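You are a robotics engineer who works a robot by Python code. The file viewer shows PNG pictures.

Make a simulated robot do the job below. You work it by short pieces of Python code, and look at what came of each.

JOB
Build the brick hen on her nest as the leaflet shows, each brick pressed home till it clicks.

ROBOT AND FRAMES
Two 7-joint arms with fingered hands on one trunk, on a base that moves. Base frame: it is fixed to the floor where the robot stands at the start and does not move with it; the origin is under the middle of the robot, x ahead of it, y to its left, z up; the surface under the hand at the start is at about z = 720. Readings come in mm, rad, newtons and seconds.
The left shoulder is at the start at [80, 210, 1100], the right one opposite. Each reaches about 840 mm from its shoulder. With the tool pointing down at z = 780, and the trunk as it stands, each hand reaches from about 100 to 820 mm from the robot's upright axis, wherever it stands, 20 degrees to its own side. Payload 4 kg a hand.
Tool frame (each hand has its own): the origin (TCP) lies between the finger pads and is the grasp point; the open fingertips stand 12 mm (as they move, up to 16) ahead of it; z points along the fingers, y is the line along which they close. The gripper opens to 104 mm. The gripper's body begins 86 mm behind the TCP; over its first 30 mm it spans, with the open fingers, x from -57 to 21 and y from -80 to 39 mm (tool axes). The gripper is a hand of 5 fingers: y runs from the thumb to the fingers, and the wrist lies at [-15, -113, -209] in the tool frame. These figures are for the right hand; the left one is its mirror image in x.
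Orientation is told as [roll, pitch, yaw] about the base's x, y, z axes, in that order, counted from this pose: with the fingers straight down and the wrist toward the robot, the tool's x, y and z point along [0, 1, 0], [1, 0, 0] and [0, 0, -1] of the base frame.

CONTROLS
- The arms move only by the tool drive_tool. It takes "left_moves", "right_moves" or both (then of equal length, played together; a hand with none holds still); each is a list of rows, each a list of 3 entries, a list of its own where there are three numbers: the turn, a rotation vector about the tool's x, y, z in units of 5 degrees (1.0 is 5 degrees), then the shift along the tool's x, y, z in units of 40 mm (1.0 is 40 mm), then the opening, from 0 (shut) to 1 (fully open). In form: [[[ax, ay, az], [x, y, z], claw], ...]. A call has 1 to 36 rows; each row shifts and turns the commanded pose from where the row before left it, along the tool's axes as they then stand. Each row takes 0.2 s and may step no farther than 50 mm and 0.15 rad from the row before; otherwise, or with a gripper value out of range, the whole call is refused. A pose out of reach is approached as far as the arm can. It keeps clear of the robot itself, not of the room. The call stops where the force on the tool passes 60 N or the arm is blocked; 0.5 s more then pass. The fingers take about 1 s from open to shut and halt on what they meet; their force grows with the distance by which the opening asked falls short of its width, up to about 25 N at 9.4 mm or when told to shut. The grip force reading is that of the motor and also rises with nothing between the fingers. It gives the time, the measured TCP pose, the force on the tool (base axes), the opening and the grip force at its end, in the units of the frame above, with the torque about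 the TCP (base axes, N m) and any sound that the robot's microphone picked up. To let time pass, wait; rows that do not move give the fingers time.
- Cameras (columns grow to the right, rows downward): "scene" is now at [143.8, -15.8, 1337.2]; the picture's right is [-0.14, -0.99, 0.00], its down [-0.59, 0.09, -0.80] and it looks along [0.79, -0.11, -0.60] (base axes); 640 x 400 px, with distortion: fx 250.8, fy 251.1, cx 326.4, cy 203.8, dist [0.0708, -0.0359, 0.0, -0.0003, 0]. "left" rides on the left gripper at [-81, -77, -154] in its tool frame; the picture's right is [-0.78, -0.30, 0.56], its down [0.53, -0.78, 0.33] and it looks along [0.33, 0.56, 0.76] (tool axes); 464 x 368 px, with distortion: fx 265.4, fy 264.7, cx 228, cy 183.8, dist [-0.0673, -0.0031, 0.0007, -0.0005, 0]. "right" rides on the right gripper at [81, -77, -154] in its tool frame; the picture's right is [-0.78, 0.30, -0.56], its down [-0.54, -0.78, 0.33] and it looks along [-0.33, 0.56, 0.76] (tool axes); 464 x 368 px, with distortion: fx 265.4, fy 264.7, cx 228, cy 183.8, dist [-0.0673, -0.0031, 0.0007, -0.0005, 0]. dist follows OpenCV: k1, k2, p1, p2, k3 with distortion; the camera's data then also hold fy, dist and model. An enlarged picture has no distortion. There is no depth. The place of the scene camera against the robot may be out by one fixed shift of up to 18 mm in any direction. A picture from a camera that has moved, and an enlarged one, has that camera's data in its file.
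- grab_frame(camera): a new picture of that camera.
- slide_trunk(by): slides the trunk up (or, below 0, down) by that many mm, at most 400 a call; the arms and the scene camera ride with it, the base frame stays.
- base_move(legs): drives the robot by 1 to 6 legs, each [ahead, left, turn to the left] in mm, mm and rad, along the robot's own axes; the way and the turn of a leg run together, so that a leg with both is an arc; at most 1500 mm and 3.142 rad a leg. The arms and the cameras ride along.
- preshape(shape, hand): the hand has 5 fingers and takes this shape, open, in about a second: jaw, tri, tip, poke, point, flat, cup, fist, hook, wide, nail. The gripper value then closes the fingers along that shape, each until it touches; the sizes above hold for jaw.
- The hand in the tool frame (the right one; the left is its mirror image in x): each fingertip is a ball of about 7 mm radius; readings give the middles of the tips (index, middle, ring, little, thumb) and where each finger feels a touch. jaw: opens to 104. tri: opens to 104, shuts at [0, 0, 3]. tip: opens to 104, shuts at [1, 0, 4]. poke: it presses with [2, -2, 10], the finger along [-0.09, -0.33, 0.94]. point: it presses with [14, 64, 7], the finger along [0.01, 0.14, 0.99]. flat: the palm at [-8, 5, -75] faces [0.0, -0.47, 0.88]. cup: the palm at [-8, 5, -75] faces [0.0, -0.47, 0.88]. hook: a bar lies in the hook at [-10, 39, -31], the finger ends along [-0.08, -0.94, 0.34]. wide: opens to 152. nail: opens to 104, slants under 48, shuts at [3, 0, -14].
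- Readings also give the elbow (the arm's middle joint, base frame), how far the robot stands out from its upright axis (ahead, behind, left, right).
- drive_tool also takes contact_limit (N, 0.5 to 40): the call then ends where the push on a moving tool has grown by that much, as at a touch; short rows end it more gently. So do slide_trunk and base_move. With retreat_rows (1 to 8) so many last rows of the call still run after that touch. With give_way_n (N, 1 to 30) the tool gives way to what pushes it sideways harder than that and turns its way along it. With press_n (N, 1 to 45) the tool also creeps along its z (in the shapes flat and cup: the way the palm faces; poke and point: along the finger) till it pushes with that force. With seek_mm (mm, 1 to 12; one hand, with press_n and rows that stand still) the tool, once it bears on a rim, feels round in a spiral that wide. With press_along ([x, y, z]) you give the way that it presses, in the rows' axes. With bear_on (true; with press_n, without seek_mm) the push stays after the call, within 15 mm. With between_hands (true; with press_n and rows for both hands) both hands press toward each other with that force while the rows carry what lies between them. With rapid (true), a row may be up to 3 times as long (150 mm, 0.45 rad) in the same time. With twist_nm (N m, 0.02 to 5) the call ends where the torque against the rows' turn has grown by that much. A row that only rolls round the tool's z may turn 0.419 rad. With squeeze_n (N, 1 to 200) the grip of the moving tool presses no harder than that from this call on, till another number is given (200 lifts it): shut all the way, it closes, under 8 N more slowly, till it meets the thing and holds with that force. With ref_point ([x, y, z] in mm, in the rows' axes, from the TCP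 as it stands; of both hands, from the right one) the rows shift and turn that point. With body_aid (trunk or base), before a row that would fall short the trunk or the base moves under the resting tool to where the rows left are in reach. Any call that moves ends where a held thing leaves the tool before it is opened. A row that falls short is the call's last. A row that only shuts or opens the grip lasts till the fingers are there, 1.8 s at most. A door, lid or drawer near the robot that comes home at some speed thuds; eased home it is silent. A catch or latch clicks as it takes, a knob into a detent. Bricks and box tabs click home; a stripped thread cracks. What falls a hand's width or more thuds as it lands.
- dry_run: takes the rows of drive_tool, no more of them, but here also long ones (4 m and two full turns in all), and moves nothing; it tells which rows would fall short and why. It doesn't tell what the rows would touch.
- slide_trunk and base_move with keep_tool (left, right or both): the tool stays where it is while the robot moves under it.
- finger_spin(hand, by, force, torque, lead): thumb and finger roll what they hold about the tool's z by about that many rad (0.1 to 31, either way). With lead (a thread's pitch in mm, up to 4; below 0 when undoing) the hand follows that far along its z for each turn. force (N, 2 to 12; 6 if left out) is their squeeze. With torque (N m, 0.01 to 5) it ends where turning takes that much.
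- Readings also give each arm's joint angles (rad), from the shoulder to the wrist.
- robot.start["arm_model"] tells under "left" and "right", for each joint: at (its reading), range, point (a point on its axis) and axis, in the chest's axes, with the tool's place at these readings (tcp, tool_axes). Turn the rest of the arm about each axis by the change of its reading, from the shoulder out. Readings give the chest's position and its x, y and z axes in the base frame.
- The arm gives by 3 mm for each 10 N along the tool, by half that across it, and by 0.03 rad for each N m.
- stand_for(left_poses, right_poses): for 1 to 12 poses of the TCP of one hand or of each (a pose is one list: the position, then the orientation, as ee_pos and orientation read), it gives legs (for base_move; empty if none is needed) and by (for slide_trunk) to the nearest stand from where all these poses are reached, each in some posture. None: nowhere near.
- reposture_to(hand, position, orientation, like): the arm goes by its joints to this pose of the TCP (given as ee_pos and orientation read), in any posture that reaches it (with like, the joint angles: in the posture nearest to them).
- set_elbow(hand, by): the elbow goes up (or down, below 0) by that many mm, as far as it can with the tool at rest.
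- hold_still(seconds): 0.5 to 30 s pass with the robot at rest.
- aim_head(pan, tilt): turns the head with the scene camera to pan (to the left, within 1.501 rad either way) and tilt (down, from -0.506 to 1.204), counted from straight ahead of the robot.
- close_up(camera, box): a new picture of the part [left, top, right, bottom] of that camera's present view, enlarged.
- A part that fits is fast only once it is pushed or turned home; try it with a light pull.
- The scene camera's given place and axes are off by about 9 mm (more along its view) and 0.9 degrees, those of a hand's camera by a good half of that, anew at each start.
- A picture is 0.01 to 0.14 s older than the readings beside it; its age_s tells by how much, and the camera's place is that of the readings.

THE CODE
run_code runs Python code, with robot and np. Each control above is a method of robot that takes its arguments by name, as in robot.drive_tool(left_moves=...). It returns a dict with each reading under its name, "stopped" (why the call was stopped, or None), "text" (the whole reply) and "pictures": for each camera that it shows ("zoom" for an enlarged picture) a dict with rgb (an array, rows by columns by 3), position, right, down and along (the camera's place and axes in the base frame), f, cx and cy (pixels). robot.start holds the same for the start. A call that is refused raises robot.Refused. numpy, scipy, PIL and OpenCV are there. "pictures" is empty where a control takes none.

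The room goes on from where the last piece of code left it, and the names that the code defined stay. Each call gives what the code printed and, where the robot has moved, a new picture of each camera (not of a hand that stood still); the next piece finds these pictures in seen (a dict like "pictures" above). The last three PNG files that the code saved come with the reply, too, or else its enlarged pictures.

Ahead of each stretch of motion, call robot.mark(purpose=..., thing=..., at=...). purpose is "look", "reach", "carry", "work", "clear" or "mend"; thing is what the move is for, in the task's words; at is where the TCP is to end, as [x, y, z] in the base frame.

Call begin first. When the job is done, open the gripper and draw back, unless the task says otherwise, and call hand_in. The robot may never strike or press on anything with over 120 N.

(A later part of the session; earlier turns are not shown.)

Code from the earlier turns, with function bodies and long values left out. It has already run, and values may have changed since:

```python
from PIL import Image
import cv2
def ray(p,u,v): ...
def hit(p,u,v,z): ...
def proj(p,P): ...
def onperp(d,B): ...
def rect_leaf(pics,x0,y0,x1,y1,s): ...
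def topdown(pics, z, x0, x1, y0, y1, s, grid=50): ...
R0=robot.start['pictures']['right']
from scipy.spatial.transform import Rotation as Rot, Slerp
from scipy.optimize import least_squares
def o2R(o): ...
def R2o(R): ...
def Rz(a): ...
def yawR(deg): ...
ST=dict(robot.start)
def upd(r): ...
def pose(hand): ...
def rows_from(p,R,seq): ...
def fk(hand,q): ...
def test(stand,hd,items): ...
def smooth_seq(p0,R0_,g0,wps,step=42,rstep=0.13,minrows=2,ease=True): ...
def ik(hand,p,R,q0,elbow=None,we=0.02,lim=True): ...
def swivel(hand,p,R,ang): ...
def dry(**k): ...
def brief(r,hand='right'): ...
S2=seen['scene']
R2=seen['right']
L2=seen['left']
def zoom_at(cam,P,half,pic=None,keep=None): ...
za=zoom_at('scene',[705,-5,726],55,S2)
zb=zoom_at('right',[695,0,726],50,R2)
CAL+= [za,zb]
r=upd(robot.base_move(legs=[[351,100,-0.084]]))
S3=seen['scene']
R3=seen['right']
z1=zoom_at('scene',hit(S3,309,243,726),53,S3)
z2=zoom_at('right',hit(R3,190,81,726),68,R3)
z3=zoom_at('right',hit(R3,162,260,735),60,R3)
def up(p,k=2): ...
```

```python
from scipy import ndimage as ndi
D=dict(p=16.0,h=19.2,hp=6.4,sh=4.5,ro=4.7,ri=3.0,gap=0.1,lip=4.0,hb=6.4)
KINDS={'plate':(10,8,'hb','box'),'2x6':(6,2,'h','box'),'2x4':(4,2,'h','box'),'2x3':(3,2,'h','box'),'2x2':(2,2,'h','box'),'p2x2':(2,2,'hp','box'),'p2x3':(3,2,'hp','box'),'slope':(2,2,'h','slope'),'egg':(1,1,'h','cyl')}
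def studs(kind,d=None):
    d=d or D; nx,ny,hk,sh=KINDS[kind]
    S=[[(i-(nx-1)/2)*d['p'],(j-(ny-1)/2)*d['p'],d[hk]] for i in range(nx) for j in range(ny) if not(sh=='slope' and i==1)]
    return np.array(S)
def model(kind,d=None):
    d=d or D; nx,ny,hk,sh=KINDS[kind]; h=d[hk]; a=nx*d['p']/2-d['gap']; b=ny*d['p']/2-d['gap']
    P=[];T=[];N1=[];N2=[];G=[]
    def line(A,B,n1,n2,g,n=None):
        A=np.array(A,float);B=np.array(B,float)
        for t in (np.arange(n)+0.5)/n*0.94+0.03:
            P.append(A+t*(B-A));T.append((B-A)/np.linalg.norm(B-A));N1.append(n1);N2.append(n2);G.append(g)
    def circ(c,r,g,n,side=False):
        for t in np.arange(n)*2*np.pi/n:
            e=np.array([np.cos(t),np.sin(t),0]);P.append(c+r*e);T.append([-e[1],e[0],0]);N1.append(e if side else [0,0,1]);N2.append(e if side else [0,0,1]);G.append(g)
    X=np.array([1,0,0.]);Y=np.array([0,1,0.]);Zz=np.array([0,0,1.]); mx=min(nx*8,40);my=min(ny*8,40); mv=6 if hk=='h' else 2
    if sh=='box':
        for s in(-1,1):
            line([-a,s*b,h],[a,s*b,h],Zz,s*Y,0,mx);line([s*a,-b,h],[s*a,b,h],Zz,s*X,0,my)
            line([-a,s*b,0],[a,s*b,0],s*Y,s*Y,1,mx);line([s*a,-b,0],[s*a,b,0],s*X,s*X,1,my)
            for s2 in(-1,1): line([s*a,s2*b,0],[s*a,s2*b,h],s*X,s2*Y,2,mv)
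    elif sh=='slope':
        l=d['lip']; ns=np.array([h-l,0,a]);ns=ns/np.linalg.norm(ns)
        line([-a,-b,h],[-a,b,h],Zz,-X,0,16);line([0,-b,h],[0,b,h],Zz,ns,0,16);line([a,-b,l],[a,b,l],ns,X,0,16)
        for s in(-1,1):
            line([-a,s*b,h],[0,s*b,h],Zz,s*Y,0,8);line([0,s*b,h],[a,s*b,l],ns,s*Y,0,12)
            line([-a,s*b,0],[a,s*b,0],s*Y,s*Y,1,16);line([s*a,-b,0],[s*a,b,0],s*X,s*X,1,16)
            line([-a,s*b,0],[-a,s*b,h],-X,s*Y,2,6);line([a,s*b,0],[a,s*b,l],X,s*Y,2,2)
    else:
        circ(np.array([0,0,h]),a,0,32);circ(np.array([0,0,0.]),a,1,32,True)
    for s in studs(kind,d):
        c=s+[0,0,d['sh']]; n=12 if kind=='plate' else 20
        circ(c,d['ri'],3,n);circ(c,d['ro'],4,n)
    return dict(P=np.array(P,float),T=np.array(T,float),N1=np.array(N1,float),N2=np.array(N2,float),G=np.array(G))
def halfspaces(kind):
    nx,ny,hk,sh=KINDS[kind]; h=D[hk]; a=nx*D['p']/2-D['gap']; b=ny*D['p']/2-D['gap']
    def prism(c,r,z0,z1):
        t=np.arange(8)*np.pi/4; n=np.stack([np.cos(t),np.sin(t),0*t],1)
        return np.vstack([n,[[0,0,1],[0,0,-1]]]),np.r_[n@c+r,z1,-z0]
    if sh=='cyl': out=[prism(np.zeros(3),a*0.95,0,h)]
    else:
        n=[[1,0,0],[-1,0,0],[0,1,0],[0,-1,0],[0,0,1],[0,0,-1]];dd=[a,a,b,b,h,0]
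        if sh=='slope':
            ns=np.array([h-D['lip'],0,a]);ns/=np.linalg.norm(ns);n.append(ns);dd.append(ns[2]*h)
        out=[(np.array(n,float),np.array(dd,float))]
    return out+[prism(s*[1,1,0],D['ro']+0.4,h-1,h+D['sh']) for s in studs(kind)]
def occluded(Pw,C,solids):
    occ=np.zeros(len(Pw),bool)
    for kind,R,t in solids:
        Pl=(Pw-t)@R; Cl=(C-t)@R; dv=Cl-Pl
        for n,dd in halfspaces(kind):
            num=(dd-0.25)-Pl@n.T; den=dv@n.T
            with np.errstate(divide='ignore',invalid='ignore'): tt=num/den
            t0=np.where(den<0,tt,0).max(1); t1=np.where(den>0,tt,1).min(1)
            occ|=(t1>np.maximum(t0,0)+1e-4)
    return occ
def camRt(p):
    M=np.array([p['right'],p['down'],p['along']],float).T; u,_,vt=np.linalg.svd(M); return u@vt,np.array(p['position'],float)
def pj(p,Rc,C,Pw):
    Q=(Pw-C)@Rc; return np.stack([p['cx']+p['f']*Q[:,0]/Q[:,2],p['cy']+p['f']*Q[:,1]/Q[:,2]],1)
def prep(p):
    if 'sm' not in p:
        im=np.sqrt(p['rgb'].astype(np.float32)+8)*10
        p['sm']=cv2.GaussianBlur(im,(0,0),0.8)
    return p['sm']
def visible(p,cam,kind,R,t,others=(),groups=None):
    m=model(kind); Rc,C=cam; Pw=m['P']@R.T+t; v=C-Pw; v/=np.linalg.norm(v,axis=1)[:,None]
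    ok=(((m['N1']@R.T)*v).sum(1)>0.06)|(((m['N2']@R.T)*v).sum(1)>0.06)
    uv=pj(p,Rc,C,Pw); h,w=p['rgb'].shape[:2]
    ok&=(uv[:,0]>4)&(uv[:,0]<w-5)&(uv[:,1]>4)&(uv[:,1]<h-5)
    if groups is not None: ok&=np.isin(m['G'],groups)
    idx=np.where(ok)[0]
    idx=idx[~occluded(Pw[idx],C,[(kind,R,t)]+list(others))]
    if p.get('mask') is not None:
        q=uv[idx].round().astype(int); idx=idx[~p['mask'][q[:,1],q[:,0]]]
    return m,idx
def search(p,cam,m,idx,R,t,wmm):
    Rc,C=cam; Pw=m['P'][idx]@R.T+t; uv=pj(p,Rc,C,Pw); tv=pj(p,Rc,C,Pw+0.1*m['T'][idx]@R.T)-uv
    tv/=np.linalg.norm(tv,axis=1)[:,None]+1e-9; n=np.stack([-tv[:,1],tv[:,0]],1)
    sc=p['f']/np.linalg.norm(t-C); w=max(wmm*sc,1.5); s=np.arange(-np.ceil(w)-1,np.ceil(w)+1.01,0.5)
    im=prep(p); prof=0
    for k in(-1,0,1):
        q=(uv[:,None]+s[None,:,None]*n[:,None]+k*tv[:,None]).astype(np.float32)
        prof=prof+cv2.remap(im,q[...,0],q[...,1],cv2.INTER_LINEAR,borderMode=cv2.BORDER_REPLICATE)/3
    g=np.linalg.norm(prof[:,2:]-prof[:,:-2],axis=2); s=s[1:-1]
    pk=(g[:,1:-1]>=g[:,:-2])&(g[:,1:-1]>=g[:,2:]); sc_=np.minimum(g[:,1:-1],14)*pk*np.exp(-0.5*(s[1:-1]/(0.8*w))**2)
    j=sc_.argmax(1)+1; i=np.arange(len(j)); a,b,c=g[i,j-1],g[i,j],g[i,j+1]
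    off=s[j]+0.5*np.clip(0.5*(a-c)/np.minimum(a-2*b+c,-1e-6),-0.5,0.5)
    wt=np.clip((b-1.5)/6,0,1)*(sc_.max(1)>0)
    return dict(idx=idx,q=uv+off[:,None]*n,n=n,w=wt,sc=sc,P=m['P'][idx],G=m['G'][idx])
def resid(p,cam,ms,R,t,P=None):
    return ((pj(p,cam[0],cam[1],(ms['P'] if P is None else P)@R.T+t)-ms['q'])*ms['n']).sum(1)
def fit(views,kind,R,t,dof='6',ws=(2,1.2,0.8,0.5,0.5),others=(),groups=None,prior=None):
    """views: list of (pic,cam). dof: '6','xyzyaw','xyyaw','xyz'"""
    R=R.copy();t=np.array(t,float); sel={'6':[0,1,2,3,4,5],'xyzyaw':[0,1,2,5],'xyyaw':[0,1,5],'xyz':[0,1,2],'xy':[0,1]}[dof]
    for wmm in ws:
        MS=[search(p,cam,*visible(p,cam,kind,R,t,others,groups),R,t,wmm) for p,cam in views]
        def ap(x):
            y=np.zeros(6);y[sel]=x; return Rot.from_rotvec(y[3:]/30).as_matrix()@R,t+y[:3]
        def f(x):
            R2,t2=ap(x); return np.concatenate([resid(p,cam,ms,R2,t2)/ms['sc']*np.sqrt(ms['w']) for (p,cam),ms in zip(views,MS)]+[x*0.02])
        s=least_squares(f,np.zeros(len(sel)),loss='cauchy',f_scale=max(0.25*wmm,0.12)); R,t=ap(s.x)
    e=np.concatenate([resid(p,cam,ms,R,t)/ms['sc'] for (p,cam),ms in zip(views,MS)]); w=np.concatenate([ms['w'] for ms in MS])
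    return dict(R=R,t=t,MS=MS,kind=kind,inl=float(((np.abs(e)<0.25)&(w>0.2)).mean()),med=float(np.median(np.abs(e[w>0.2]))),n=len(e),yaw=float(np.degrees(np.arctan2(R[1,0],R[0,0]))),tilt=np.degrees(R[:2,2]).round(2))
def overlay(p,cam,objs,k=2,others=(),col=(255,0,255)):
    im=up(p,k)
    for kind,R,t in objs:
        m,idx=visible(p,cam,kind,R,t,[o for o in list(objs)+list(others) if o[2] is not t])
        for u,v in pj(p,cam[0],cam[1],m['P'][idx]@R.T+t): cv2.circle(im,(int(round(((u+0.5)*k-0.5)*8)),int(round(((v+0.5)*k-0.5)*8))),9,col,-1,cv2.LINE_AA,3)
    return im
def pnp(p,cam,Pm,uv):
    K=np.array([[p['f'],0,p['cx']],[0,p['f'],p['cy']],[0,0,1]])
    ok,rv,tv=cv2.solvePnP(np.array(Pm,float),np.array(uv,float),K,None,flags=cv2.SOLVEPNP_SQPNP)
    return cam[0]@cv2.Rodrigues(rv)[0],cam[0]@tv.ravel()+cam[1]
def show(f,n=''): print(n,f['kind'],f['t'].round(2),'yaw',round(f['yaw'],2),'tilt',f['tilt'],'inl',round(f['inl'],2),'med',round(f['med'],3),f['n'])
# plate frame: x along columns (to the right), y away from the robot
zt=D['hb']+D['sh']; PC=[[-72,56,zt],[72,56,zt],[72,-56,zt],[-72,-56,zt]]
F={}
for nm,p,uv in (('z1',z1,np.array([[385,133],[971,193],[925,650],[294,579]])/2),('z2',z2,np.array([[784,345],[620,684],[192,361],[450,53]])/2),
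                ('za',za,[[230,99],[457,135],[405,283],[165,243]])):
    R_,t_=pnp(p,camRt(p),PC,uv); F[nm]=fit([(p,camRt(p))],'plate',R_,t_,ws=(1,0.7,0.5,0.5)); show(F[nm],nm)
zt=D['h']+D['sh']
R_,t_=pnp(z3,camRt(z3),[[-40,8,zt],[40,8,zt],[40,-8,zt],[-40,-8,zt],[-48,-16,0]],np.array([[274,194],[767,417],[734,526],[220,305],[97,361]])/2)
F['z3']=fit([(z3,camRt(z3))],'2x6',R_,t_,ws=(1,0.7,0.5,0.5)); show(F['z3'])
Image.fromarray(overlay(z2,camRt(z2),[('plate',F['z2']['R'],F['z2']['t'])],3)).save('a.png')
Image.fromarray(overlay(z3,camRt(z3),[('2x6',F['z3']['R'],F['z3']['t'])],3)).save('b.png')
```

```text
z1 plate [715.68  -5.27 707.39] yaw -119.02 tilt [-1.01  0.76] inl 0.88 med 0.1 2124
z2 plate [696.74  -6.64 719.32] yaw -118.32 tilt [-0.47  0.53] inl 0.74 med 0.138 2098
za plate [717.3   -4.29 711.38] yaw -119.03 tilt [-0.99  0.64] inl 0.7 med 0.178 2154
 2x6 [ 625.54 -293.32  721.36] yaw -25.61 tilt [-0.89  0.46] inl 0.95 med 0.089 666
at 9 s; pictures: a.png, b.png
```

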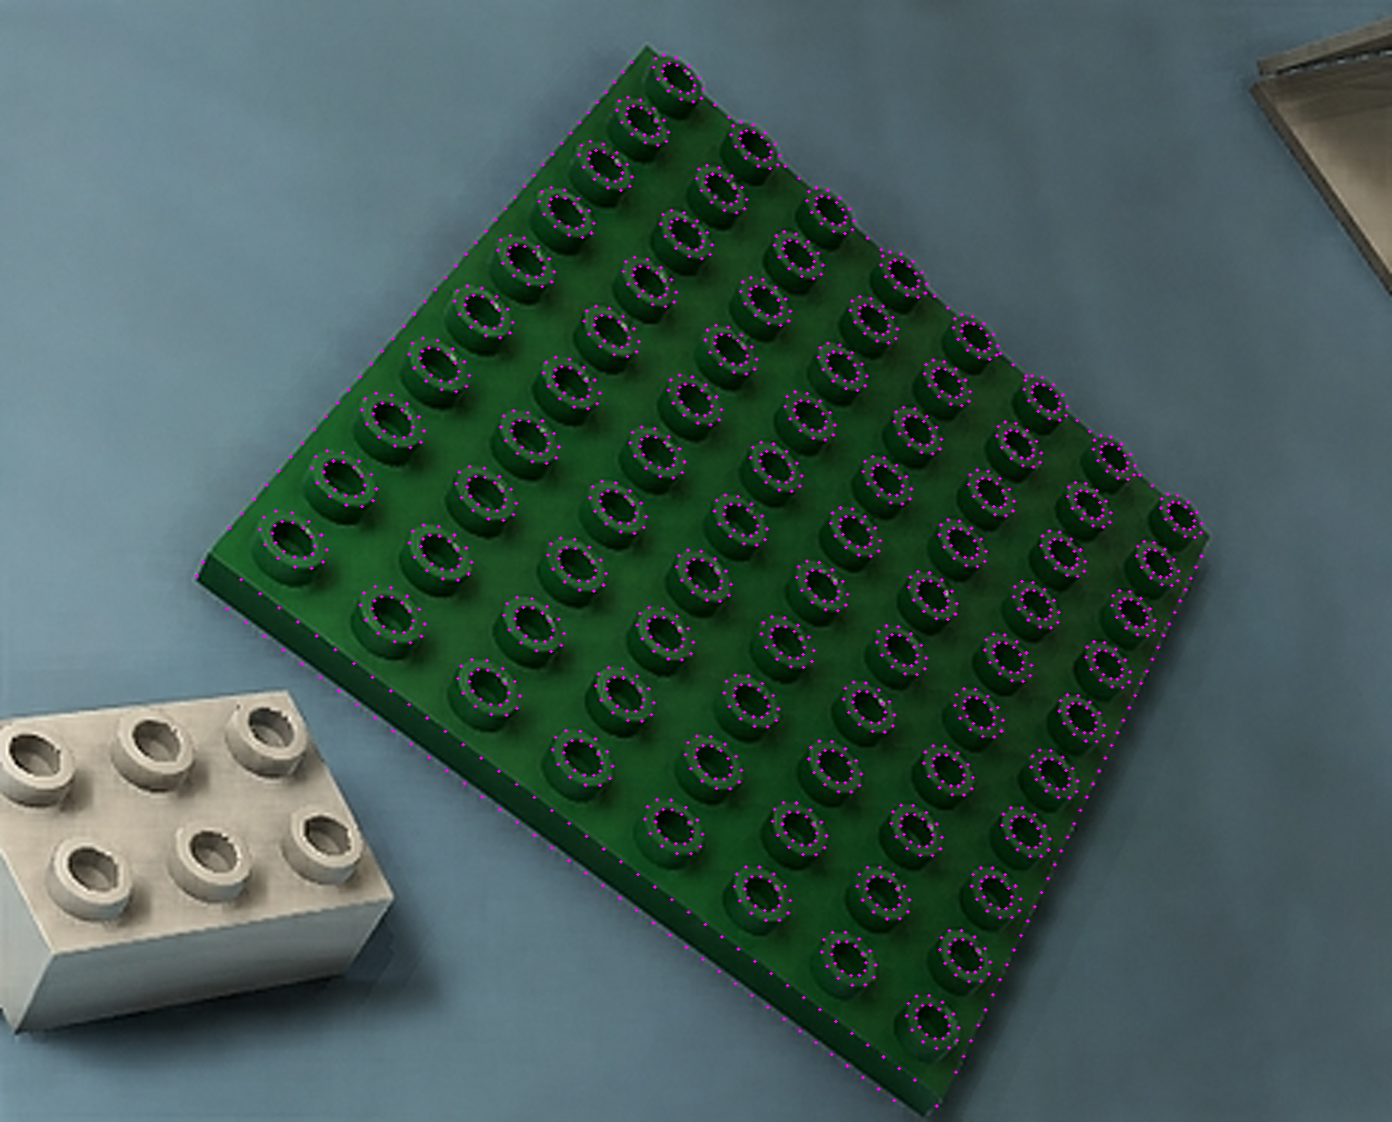

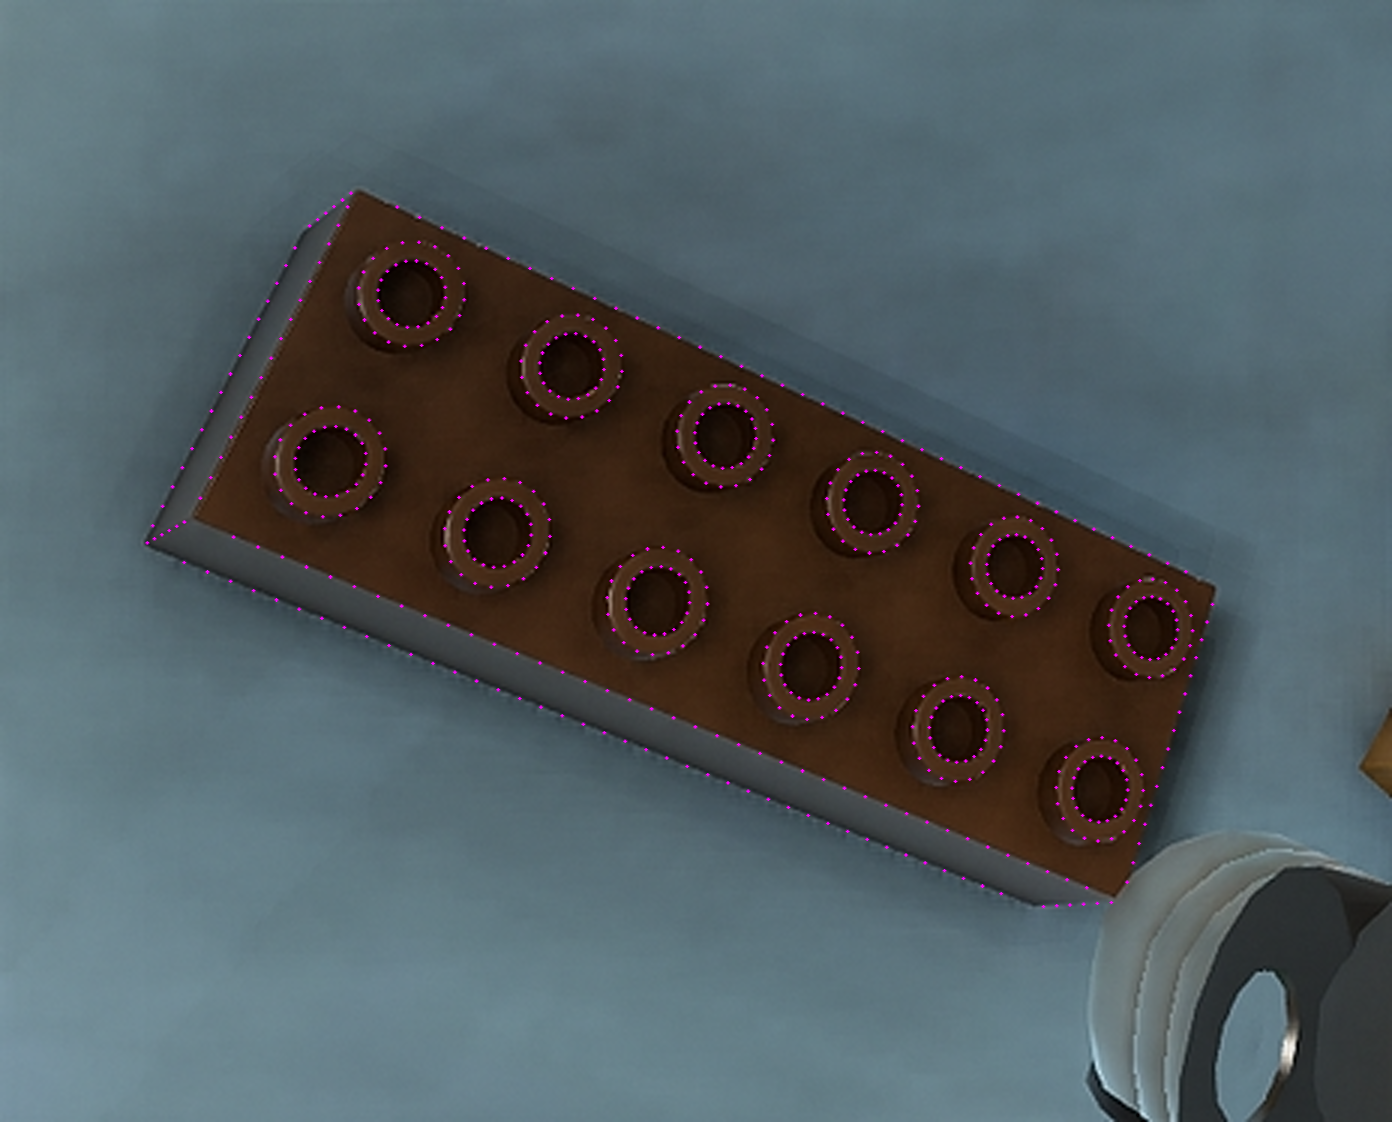

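```python
D['hb']=5.0
def undist(p,st,cam,k=2):
    K=np.array([[p['f'],0,p['cx']],[0,p['fy'],p['cy']],[0,0,1.]]); h,w=p['rgb'].shape[:2]
    K2=np.array([[p['f']*k,0,p['cx']*k],[0,p['f']*k,p['cy']*k],[0,0,1.]])
    m1,m2=cv2.initUndistortRectifyMap(K,np.array(p['dist'],float),None,K2,(w*k,h*k),cv2.CV_32FC1)
    q={a:p[a] for a in('position','right','down','along')}; q.update(rgb=cv2.remap(p['rgb'],m1,m2,cv2.INTER_CUBIC),f=p['f']*k,cx=p['cx']*k,cy=p['cy']*k,cam=cam,st=st); return q
z5=zoom_at('right',hit(R3,135,108,735),39,R3)
zt=D['h']+D['sh']
c5=camRt(z5)
uvz=lambda a,b,uv: proj(b,np.array(a['position'])+ray(a,*uv)*400)[0]
uv=[uvz(z2,z5,np.array(x)/2) for x in ([22,503],[180,484],[215,557],[60,579],[12,686])]
R_,t_=pnp(z5,c5,[[-16,8,zt],[16,8,zt],[16,-8,zt],[-16,-8,zt],[-24,-16,0]],uv)
F['z5']=fit([(z5,c5)],'2x3',R_,t_,ws=(1,0.7,0.5,0.5)); show(F['z5'],'z5')
PICS={'z1':z1,'z2':z2,'z3':z3,'z5':z5,'za':za,'zb':zb}
zt=D['hb']+D['sh']; PC=[[-72,56,zt],[72,56,zt],[72,-56,zt],[-72,-56,zt]]
R_,t_=pnp(zb,camRt(zb),[[-72,56,zt],[72,-56,zt],[-72,-56,zt],[80,-64,0]],[[316,184],[141,199],[189,49],[113,207]])
F['zb']=fit([(zb,camRt(zb))],'plate',R_,t_,ws=(1.5,1,0.7,0.5,0.5)); show(F['zb'],'zb')
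for it in range(3):
    for nm in F: F[nm]=fit([(PICS[nm],camRt(PICS[nm]))],F[nm]['kind'],F[nm]['R'],F[nm]['t'],ws=(0.8,0.5))
    names=['z1','z2','z3','z5']; keys=['h','sh','ro','ri','gap','hb']
    def f(x):
        d=dict(D); d.update({k:D[k]+x[i] for i,k in enumerate(keys)}); out=[]
        for j,nm in enumerate(names):
            y=x[6+6*j:12+6*j]; ms=F[nm]['MS'][0]; p=PICS[nm]
            out.append(resid(p,camRt(p),ms,Rot.from_rotvec(y[3:]/30).as_matrix()@F[nm]['R'],F[nm]['t']+y[:3],model(F[nm]['kind'],d)['P'][ms['idx']])/ms['sc']*np.sqrt(ms['w']))
        return np.concatenate(out)
    s=least_squares(f,np.zeros(6+6*len(names)),loss='cauchy',f_scale=0.15)
    D.update({k:D[k]+s.x[i] for i,k in enumerate(keys)}); print({k:round(v,2) for k,v in D.items()})
for nm in F: show(F[nm],nm)
```

```text
z5 2x3 [595.41 -99.87 717.28] yaw 25.7 tilt [-0.81 -0.02] inl 0.89 med 0.073 378
zb plate [764.08  55.75 683.23] yaw -2.36 tilt [-42.03 -27.49] inl 0.14 med 0.595 2140
{'p': 16.0, 'h': np.float64(18.91), 'hp': 6.4, 'sh': np.float64(4.2), 'ro': np.float64(4.56), 'ri': np.float64(2.98), 'gap': np.float64(0.23), 'lip': 4.0, 'hb': np.float64(4.24)}
{'p': 16.0, 'h': np.float64(18.93), 'hp': 6.4, 'sh': np.float64(4.2), 'ro': np.float64(4.55), 'ri': np.float64(2.98), 'gap': np.float64(0.24), 'lip': 4.0, 'hb': np.float64(4.06)}
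{'p': 16.0, 'h': np.float64(18.93), 'hp': 6.4, 'sh': np.float64(4.21), 'ro': np.float64(4.55), 'ri': np.float64(2.99), 'gap': np.float64(0.24), 'lip': 4.0, 'hb': np.float64(4.19)}
z1 plate [715.42  -5.18 710.49] yaw -119.03 tilt [-0.97  0.79] inl 0.97 med 0.057 2124
z2 plate [696.28  -8.57 722.11] yaw -118.34 tilt [-0.56  0.52] inl 0.39 med 0.346 2097
za plate [715.84  -4.34 715.42] yaw -119.04 tilt [-0.89  0.68] inl 0.81 med 0.128 2154
z3 2x6 [ 624.94 -293.48  722.88] yaw -25.54 tilt [-0.4   0.61] inl 0.95 med 0.043 666
z5 2x3 [ 594.63 -101.92  720.14] yaw 25.82 tilt [-0.58  0.5 ] inl 0.89 med 0.046 378
zb plate [767.13  57.52 681.15] yaw -2.62 tilt [-42.06 -27.5 ] inl 0.13 med 0.575 2143
at 9 s; pictures: 061_zoom.png
```

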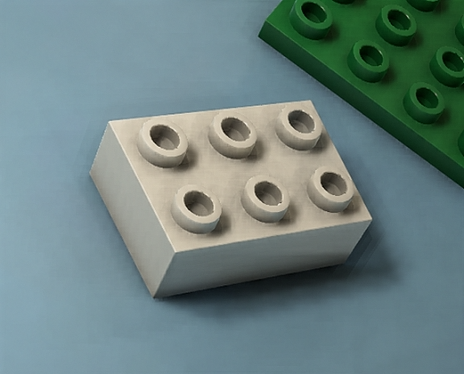

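```python
def coarse(p,cam,kind,R,t,rng=8,yaws=(0,),others=(),plane=False,scales=(1,)):
    """search image shift (and yaw) for best oriented gradient"""
    im=cv2.GaussianBlur(prep(p),(0,0),0.6); gx=cv2.Sobel(im,cv2.CV_32F,1,0)/8; gy=cv2.Sobel(im,cv2.CV_32F,0,1)/8
    Rc,C=cam; sc=p['f']/np.linalg.norm(t-C); W_=int(rng*sc)+1; h,w=im.shape[:2]
    ang=np.arange(8)*np.pi/8
    Gs=[np.pad(np.minimum(np.linalg.norm(gx*np.cos(a)+gy*np.sin(a),axis=2),6)-0.7*np.minimum(np.linalg.norm(-gx*np.sin(a)+gy*np.cos(a),axis=2),6),W_) for a in ang]
    best=(-1e9,)
    for s_ in scales:
      t1=C+(t-C)*s_
      for dy in yaws:
        R1=Rz(np.radians(dy))@R; m,idx=visible(p,cam,kind,R1,t1,others); Pw=m['P'][idx]@R1.T+t1
        uv=pj(p,Rc,C,Pw); tv=pj(p,Rc,C,Pw+0.1*m['T'][idx]@R1.T)-uv
        k=np.round((np.arctan2(tv[:,0],-tv[:,1])%np.pi)/(np.pi/8)).astype(int)%8
        acc=np.zeros((2*W_+1,2*W_+1),np.float32)
        for (u,v),kk in zip(uv.round().astype(int),k): acc+=Gs[kk][v:v+2*W_+1,u:u+2*W_+1]
        acc/=max(len(idx),1); j=np.unravel_index(acc.argmax(),acc.shape)
        if acc[j]>best[0]: best=(acc[j],R1,t1,j[1]-W_,j[0]-W_)
    _,R1,t1,du,dv=best; c=t1+R1@[0,0,D[KINDS[kind][2]]]; Q=(c-C)@Rc; c2=c+Rc@np.array([du,dv,0])*Q[2]/p['f']
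    if plane: c2=C+(c2-C)*(c[2]-C[2])/(c2[2]-C[2])
    return R1,t1+c2-c
D.update(h=19.0,sh=4.2,ro=4.55,ri=3.0,gap=0.22,hb=4.2)
R0u=undist(R0,dict(robot.start),'right'); PICS['R0']=R0u
for nm in ('z2','zb','R0'):
    p=PICS[nm]; R_,t_=coarse(p,camRt(p),'plate',Rot.from_euler('yx',[-0.55,-0.5],degrees=True).as_matrix()@Rz(np.radians(-118.3)),np.array([696.7,-6.6,721.5]),10,yaws=(-1,-.5,0,.5,1),scales=(0.99,0.995,1,1.005,1.01))
    F[nm]=fit([(p,camRt(p))],'plate',R_,t_,ws=(1,0.7,0.5,0.5,0.5)); show(F[nm],nm)
names=['z1','z2','z3','z5','zb']
s=least_squares(f,np.zeros(6+6*len(names)),loss='cauchy',f_scale=0.15); print({k:round(D[k]+s.x[i],2) for i,k in enumerate(keys)})
Image.fromarray(np.hstack([overlay(PICS[n],camRt(PICS[n]),[('plate',F[n]['R'],F[n]['t'])],2) for n in('z2','zb')])).save('a.png')
```

```text
z2 plate [696.47  -6.97 722.12] yaw -118.31 tilt [-0.46  0.57] inl 0.82 med 0.12 2098
zb plate [695.86  -3.42 724.  ] yaw -118.35 tilt [-0.48  0.66] inl 0.53 med 0.212 2122
R0 plate [692.32   0.72 719.79] yaw -118.4 tilt [0.43 0.74] inl 0.27 med 0.536 2139
{'h': np.float64(18.94), 'sh': np.float64(4.23), 'ro': np.float64(4.57), 'ri': np.float64(2.9), 'gap': np.float64(0.28), 'hb': np.float64(5.84)}
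at 9 s; pictures: a.png
```

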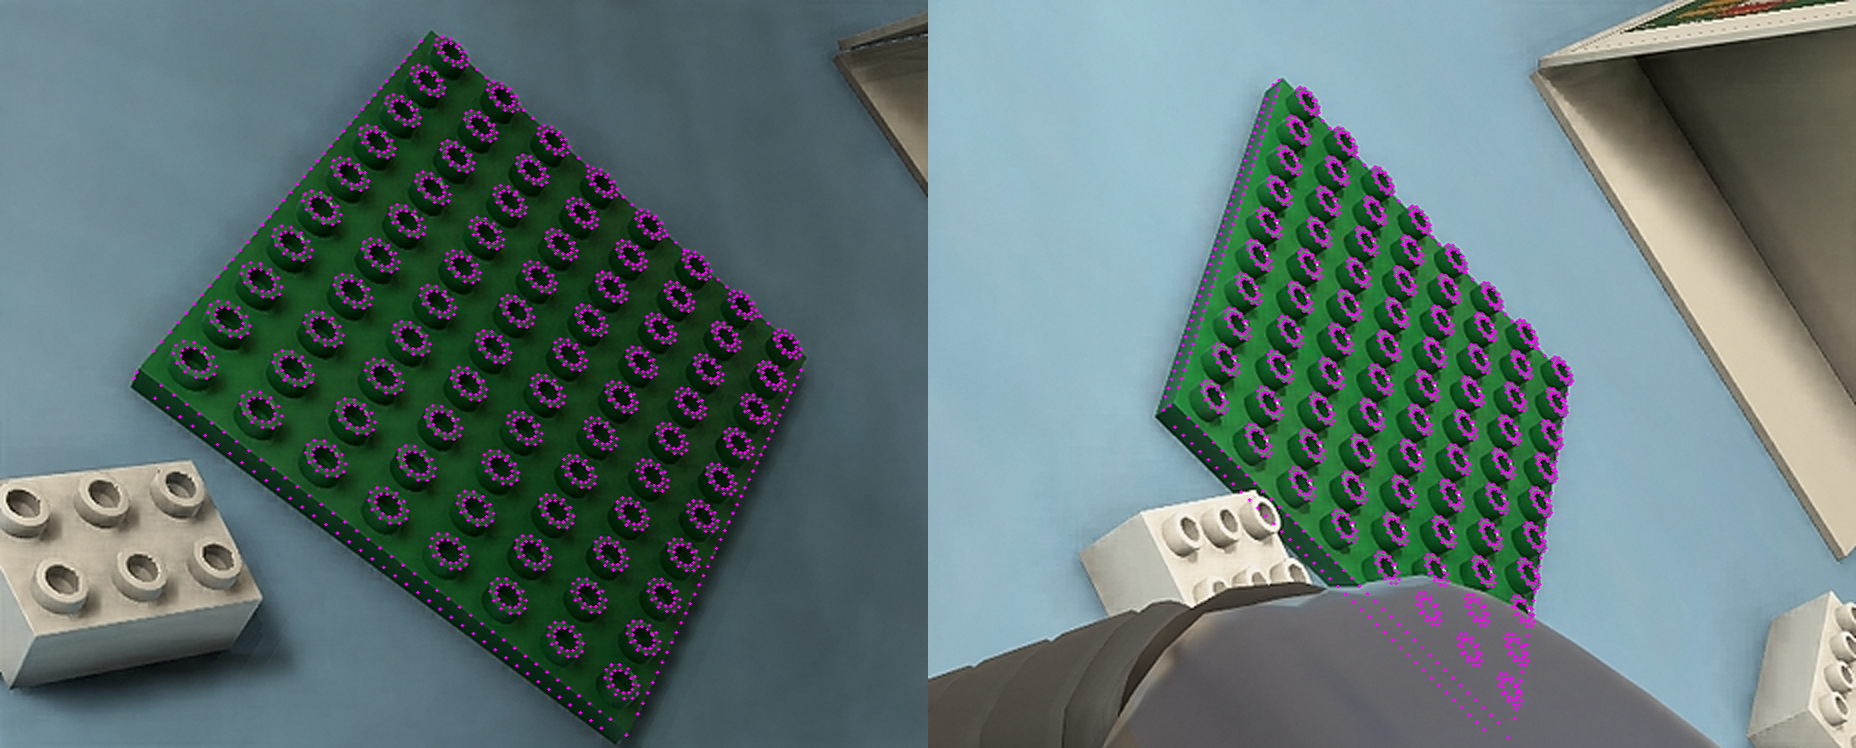

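```python
D.update(hb=6.0)
for nm in ('z1','za','z2','zb'):
    p=PICS[nm]; F[nm]=fit([(p,camRt(p))],'plate',F[nm]['R'],F[nm]['t']-[0,0,1.8],ws=(0.8,0.5,0.5)); show(F[nm],nm)
def tips_overlay(z,cam,k=2,hand='right',rad=7):
    st=z['st']; p=np.array(st[hand+'_ee_pos']);R=o2R(st[hand+'_orientation']); im=up(z,k)
    for t in st[hand+'_fingertips']:
        Pw=p+R@np.array(t); d=Pw-cam[1]; d/=np.linalg.norm(d); a=np.cross(d,[0,0,1.]);a/=np.linalg.norm(a);b=np.cross(d,a)
        th=np.arange(36)*np.pi/18
        for u,v in pj(z,cam[0],cam[1],np.vstack([Pw,Pw+rad*(np.cos(th)[:,None]*a+np.sin(th)[:,None]*b)])): cv2.circle(im,(int((u+.5)*k),int((v+.5)*k)),1,(255,0,255),-1)
    return im
zt1=zoom_at('right',pose('right')[0],105,R3)
robot.mark(purpose='reach',thing='first brown 2x6 brick',at=[624,-291,735])
r=upd(robot.preshape(shape='tri',hand='right')); brief(r); print(r['right_fingertips'])
zt2=zoom_at('right',pose('right')[0],140)
zs=zoom_at('scene',pose('right')[0],53)
Image.fromarray(np.hstack([tips_overlay(zt1,camRt(zt1)),tips_overlay(zt2,camRt(zt2))])).save('a.png')
Image.fromarray(tips_overlay(zs,camRt(zs))).save('b.png')
```

```text
z1 plate [715.51  -5.22 708.44] yaw -119.02 tilt [-0.97  0.77] inl 0.99 med 0.059 2124
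za plate [716.41  -4.34 712.91] yaw -119.02 tilt [-0.92  0.66] inl 0.83 med 0.127 2155
z2 plate [696.51  -6.95 720.29] yaw -118.31 tilt [-0.46  0.57] inl 0.83 med 0.117 2098
zb plate [696.28  -3.16 722.01] yaw -118.34 tilt [-0.47  0.6 ] inl 0.56 med 0.211 2122
stopped: None | t=10.0 ee_pos=[624.4, -287.4, 865.3] orientation=[-0.005, -0.003, 1.07] ft_force=[-0.7, -0.7, -0.4] moment=[-0.03, 0.01, -0.02] width=104.4 gripper_force=0.0 elbow=[366.2, -250.0, 919.7] chest [353.7, 85.1, 1190.3]
[[9.1, 58.9, 3.0], [-9.0, 58.4, 4.1], [-24.7, -7.6, -50.9], [-37.0, -10.5, -55.9], [-0.5, -60.1, 2.5]]
at 10 s; pictures: scene, right, a.png, b.png
```

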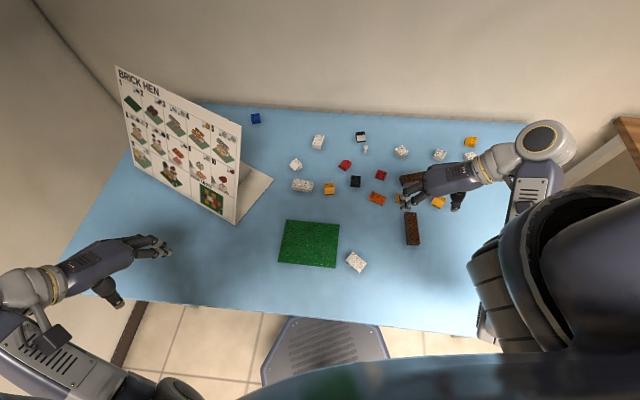

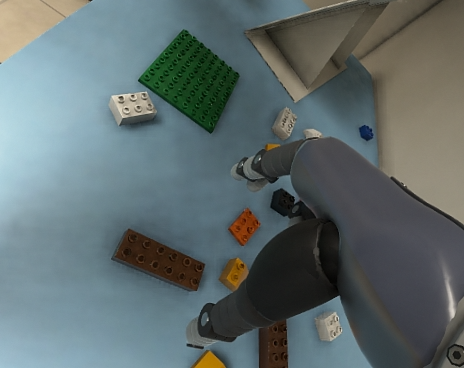

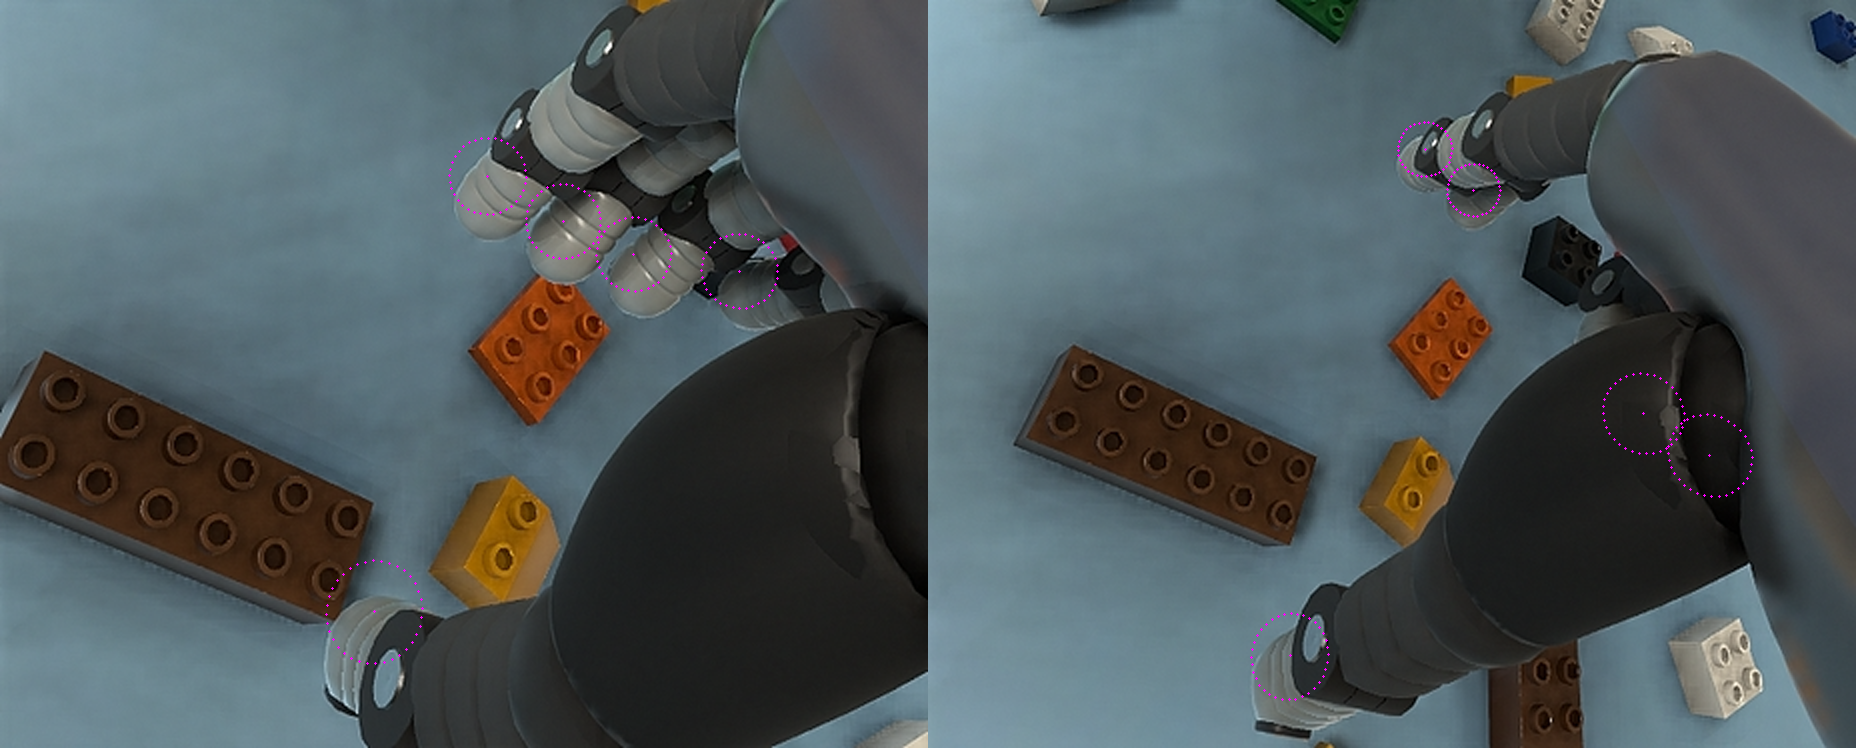

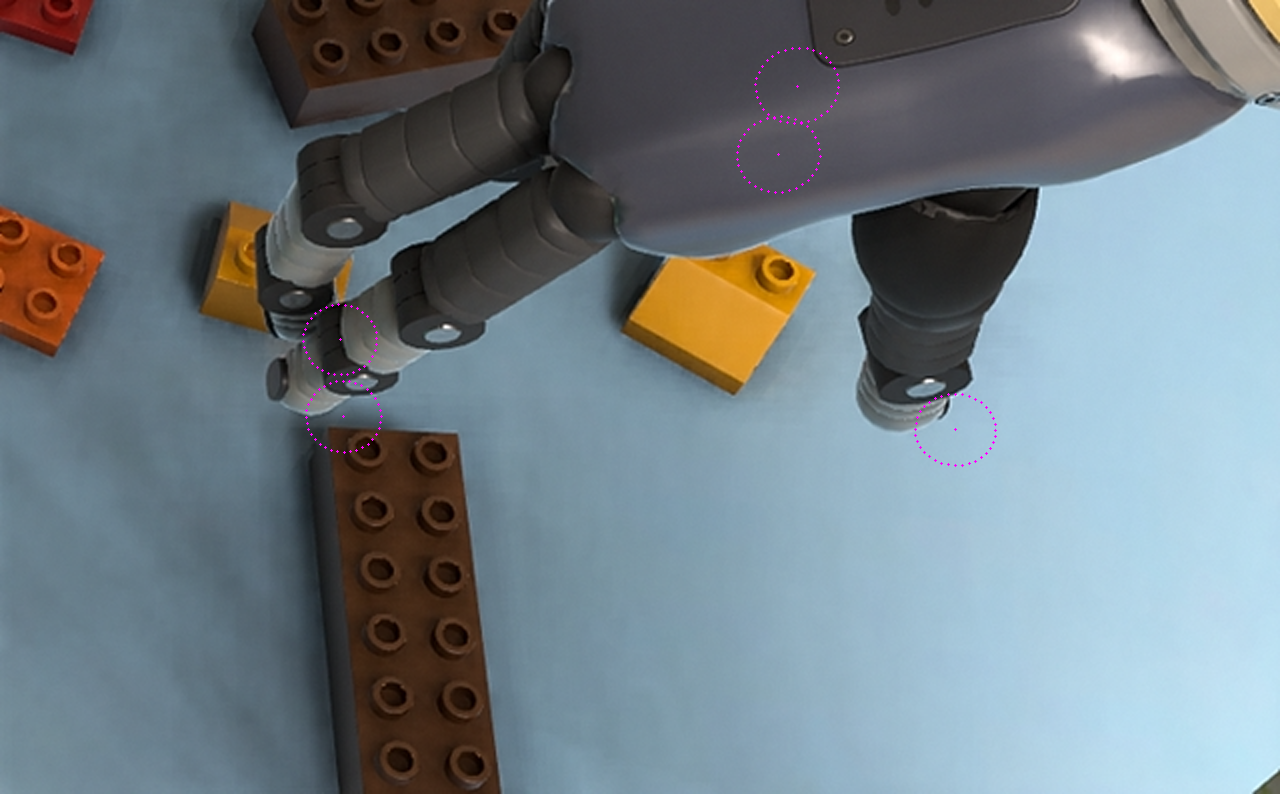

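```python
COR={'right':np.zeros(6),'scene':np.zeros(6),'left':np.zeros(6)}
def cam_of(p,cor=None):
    Rc,C=camRt(p); c=COR[p['cam']] if cor is None else cor
    return Rc@Rot.from_rotvec(c[3:]/1000).as_matrix(),C+Rc@c[:3]
OBS=[];TIPS=[]
def add_obs(name,p,cam,f,view):
    Rc,C=cam; ms=f['MS'][0]; e0=resid(p,cam,ms,f['R'],f['t'])/ms['sc']; w=ms['w']/(1+(e0/0.15)**2)
    J=[]
    for i in range(6):
        y=np.zeros(6);y[i]=1e-2
        J.append((resid(p,cam,ms,f['R']@Rot.from_rotvec(y[3:]/1000).as_matrix(),f['t']+f['R']@y[:3])/ms['sc']-e0)/1e-2)
    J=np.array(J).T; Hh=(J*w[:,None]).T@J/0.12**2/max(w.sum()/60,1)
    cov=np.linalg.inv(Hh+1e-9*np.eye(6))+np.diag([0.05,0.05,0.05,0.5,0.5,0.5])**2
    OBS.append(dict(name=name,cam=p['cam'],nom=camRt(p),Ro=Rc.T@f['R'],to=Rc.T@(f['t']-C),L=np.linalg.cholesky(np.linalg.inv(cov)).T,view=view))
def add_tip(p,i,uv,view,sig=0.8):
    st=p['st']; TIPS.append(dict(cam=p['cam'],nom=camRt(p),P=np.array(st['right_ee_pos'])+o2R(st['right_orientation'])@np.array(st['right_fingertips'][i]),xy=(np.array(uv)-[p['cx'],p['cy']])/p['f'],view=view,sig=sig))
WORLD={}; TAB={'z':720.,'s':1.0}
def BA(verbose=True,sv=(0.3,1.5)):
    names=sorted({o['name'] for o in OBS}); views=sorted({(o['cam'],o['view']) for o in OBS})
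    x0=np.r_[COR['right'],COR['scene'],TAB['z'],(TAB['s']-1)*1000,np.concatenate([WORLD[n][:3] for n in names]),np.zeros(6*len(views))]
    k0=14+3*len(names); vi={v:k0+6*i for i,v in enumerate(views)}; ni={n:14+3*i for i,n in enumerate(names)}
    def cm(o,x):
        c=x[0:6] if o['cam']=='right' else x[6:12]; Rc,C=o['nom']; R_=Rc@Rot.from_rotvec(c[3:]/1000).as_matrix(); return R_,C+Rc@c[:3]
    def f(x,split=False):
        out=[]; s=1+x[13]/1000
        for o in OBS:
            Rc,C=cm(o,x); d=x[vi[(o['cam'],o['view'])]:][:6]; Rd=Rot.from_rotvec(d[3:]/1000).as_matrix(); Rc=Rd@Rc; C=C+d[:3]
            w=x[ni[o['name']]:][:3]; Rw=Rz(np.radians(w[2])); tw=np.array([w[0],w[1],x[12]])
            Rm=Rc@o['Ro']; tm=C+Rc@o['to']*s
            out.append(o['L']@np.r_[Rm.T@(tw-tm),Rot.from_matrix(Rm.T@Rw).as_rotvec()*1000])
        for t in TIPS:
            Rc,C=cm(t,x); Q=Rc.T@(t['P']-C); out.append((Q[:2]-t['xy']*Q[2])/t['sig'])
        if split: return out
        out+=[x[0:3]/4,x[3:6]/7,x[6:9]/12,x[9:12]/12,[(x[12]-720)/5,x[13]/8]]
        for v in views: out.append(x[vi[v]:][:6]/np.repeat(sv,3))
        return np.concatenate(out)
    s=least_squares(f,x0,loss='soft_l1',f_scale=2); x=s.x; sd=np.sqrt(np.diag(np.linalg.inv(s.jac.T@s.jac)))
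    COR['right']=x[0:6].copy();COR['scene']=x[6:12].copy();TAB['z']=x[12];TAB['s']=1+x[13]/1000
    for n in names: WORLD[n][:3]=x[ni[n]:][:3]
    print('right',x[:6].round(1),'sd',sd[:6].round(1));print('scene',x[6:12].round(1),'sd',sd[6:12].round(1));print('z,s',x[12:14].round(1),sd[12:14].round(1))
    if verbose:
        print([round(float(np.linalg.norm(e)),1) for e in f(x,True)])
        for v in views: print(v,x[vi[v]:][:6].round(1))
def objRt(n): w=WORLD[n]; return Rz(np.radians(w[2])),np.array([w[0],w[1],TAB['z']])
KIND={'plate':'plate','brownA':'2x6','w23A':'2x3'}
def look(name,cam,view,pic=None,rng=6,yaws=(-1,0,1),R=None,t=None,add=True,others=(),half=None,scales=(1,),dof='6',mask=None,quiet=False):
    kind=KIND[name]
    if R is None: R,t=objRt(name)
    pic=dict(pic or robot.grab_frame(camera=cam)['pictures'][cam]); pic['cam']=cam; Rc,C=cam_of(pic); pic.update(position=C,right=Rc[:,0],down=Rc[:,1],along=Rc[:,2])
    uv=proj(pic,model(kind)['P']@R.T+t); h_,w_=pic['rgb'].shape[:2]; lo=uv.min(0);hi=uv.max(0); c=(lo+hi)/2; mg=rng*pic['f']/np.linalg.norm(t-C)+3
    hw=half or max((hi[0]-lo[0])/2+mg,((hi[1]-lo[1])/2+mg)*w_/h_,w_/12); hw=min(hw,w_/2); hh=hw*h_/w_
    x0=min(max(c[0]-hw,0),w_-2*hw); y0=min(max(c[1]-hh,0),h_-2*hh)
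    z=dict(robot.close_up(camera=cam,box=[float(x0),float(y0),float(x0+2*hw),float(y0+2*hh)])['pictures']['zoom']); z['cam']=cam; z['st']={k:ST[k] for k in ST if k not in('text','arm_model')}
    cm=cam_of(z)
    if mask: z['mask']=mask(z,cm)
    if rng: R,t=coarse(z,cm,kind,R,t,rng,yaws,others,plane=(dof!='6'),scales=scales)
    f=fit([(z,cm)],kind,R,t,dof=dof,ws=(1.2,0.8,0.5,0.5,0.4),others=others); f['z']=z; f['cam']=cm; f['others']=others
    if not quiet: show(f,name+'@'+cam)
    if add: add_obs(name,z,cm,f,view)
    return f
def sheet(fs,name='a.png',k=1.5):
    ims=[overlay(f['z'],f['cam'],[(f['kind'],f['R'],f['t'])],k,f.get('others',())) for f in fs]; H_=max(i.shape[0] for i in ims)
    Image.fromarray(np.hstack([np.pad(i,((0,H_-i.shape[0]),(0,0),(0,0))) for i in ims])).save(name)
Rp=seen['right'];Sp=seen['scene']
fs=[]
for n,k in(('plate','z2'),('brownA','z3'),('w23A','z5')):
    fs.append(look(n,'right',0,Rp,R=F[k]['R'],t=F[k]['t'],rng=5,scales=(0.995,1,1.005))); WORLD[n]=np.array([*fs[-1]['t'][:2],fs[-1]['yaw']])
Rs=F['z1']['R']@fs[0]['R'].T
for n,f0 in zip(('plate','brownA','w23A'),list(fs)):
    fs.append(look(n,'scene',0,Sp,R=Rs@f0['R'],t=F['z1']['t']+Rs@(f0['t']-fs[0]['t']),rng=6))
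for i,uv in((0,(492,202)),(1,(564,248)),(2,(645,281)),(4,(376,648))): add_tip(zt1,i,np.array(uv)/2-0.25,0)
for i,uv in((0,(1425-928,165)),(4,(1295-928,672))): add_tip(zt2,i,np.array(uv)/2-0.25,0,1.2)
for i,uv in((0,(311,377)),(4,(898,392))): add_tip(zs,i,np.array(uv)/2-0.25,0,1.0)
BA(); print(WORLD)
sheet(fs[3:],'a.png',1)
```

```text
plate@right plate [697.01  -5.96 719.46] yaw -118.31 tilt [-0.5   0.53] inl 0.79 med 0.132 2099
brownA@right 2x6 [ 625.46 -292.53  721.69] yaw -25.54 tilt [-0.46  0.54] inl 0.95 med 0.044 666
w23A@right 2x3 [ 595.3  -100.47  718.53] yaw 25.77 tilt [-0.66  0.38] inl 0.92 med 0.048 378
plate@scene plate [716.    -5.08 708.18] yaw -119.02 tilt [-0.89  0.74] inl 0.99 med 0.058 2124
brownA@scene 2x6 [ 641.36 -291.34  709.  ] yaw -26.11 tilt [-1.22  0.81] inl 0.91 med 0.069 666
w23A@scene 2x3 [613.05 -99.01 707.02] yaw 25.32 tilt [-1.4   0.37] inl 0.9 med 0.058 356
right [ 0.8 -3.6  1.2  5.4 -6.6  9.2] sd [0.5 0.8 1.3 3.2 2.3 4.1]
scene [  6.4  -3.8 -20.9 -20.5  -8.6  -6.9] sd [2.4 1.5 3.5 1.8 3.  4.7]
z,s [720.1   4.4] [1.8 6.2]
[0.8, 1.3, 3.5, 1.3, 2.1, 1.5, 0.2, 0.9, 1.6, 0.7, 0.6, 2.0, 1.0, 0.6]
('right', 0) [ 0.   0.  -0.   0.5  0.4 -0.2]
('scene', 0) [-0.  -0.   0.  -0.4  0.1  0.1]
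{'plate': array([ 696.74887683,    1.67845473, -118.41158175]), 'brownA': array([ 624.38841564, -286.05288768,  -25.63983432]), 'w23A': array([594.07568046, -93.76633417,  25.75492304])}
at 10 s; pictures: a.png
```

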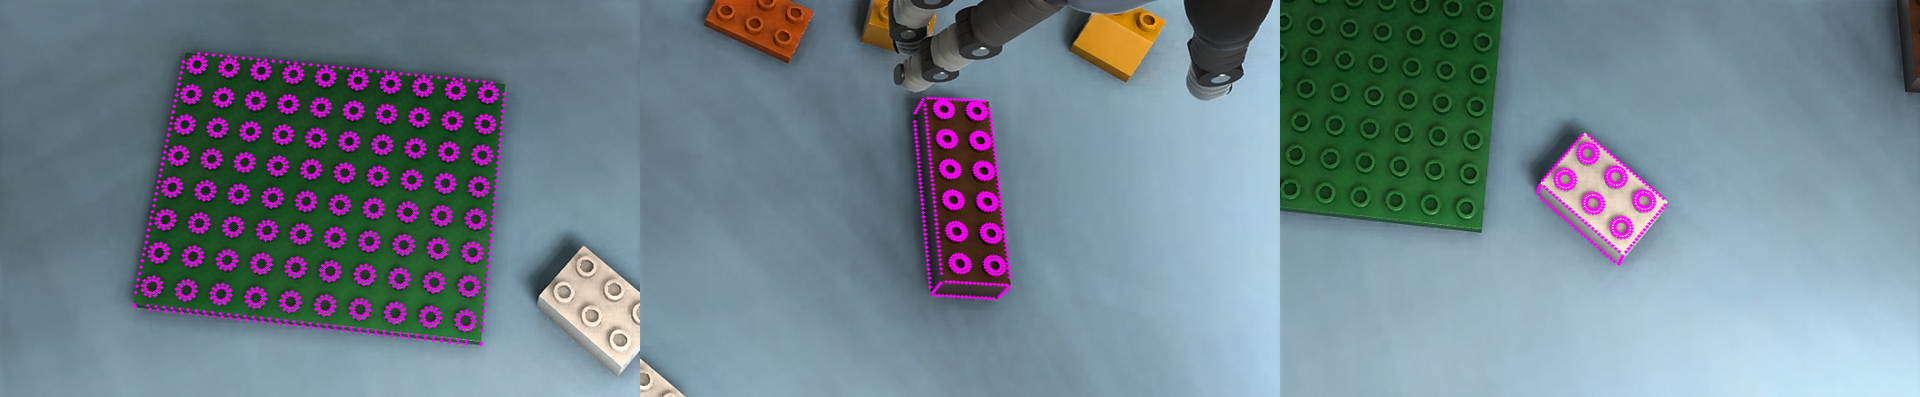

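```python
GR={'right':1.0,'left':1.0}
def go(wps,hand='right',step=42,rstep=0.13,minrows=2,hold=0,check=False,quiet=False,**kw):
    p,R=pose(hand); seq=smooth_seq(p,R,GR[hand],wps,step,rstep,minrows); seq+=[seq[-1]]*hold
    rows=rows_from(p,R,seq)
    if check:
        t=dry(**{hand+'_moves':rows})
        if 'every row' not in t: raise RuntimeError(t)
    r=upd(robot.drive_tool(**{hand+'_moves':rows},**kw)); GR[hand]=seq[-1][2]
    if not quiet: brief(r,hand)
    p2,R2=pose(hand); print('   rows',len(rows),'err',(p2-seq[-1][0]).round(1),np.degrees(Rot.from_matrix(R2@seq[-1][1].T).as_rotvec()).round(2),'q',ST[hand+'_joint angles'])
    return r
w=WORLD['brownA']
robot.mark(purpose='reach',thing='first brown 2x6 brick',at=[w[0],w[1],736])
r=go([([w[0],w[1],768],yawR(w[2]+90),0.5)],step=35)
Rp=r['pictures']['right']
fs=[look(n,'right',1,Rp,rng=4) for n in('brownA','w23A','plate')]
BA(); print(WORLD)
zt3=zoom_at('right',pose('right')[0],90,Rp); zs3=zoom_at('scene',pose('right')[0],53)
sheet(fs,'a.png',1.3)
Image.fromarray(np.hstack([tips_overlay(zt3,cam_of(zt3)),tips_overlay(zs3,cam_of(zs3))[:748]])).save('b.png'); print(ST['right_fingertips'])
```

```text
stopped: None | t=11.5 ee_pos=[622.7, -284.0, 767.2] orientation=[0.0, 0.004, 1.121] ft_force=[-1.1, -0.2, 0.0] moment=[-0.02, 0.05, 0.0] width=53.8 gripper_force=2.5 elbow=[375.4, -194.7, 898.7] chest [353.5, 85.2, 1190.7]
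   extra: {"right joints allow a turn about the tool's z of": [3.316, -2.793]}
   rows 5 err [-1.7  2.1 -0.8] [-0.21  0.1  -0.13] q [1.784, 0.267, -1.075, 1.649, 0.892, -1.923, -1.707]
Traceback (most recent call last):
  File "code25", line 16, in <module>
    Rp=r['pictures']['right']
       ~~~~~~~~~~~~~^^^^^^^^^
KeyError: 'right'
at 12 s; pictures: scene, right
```

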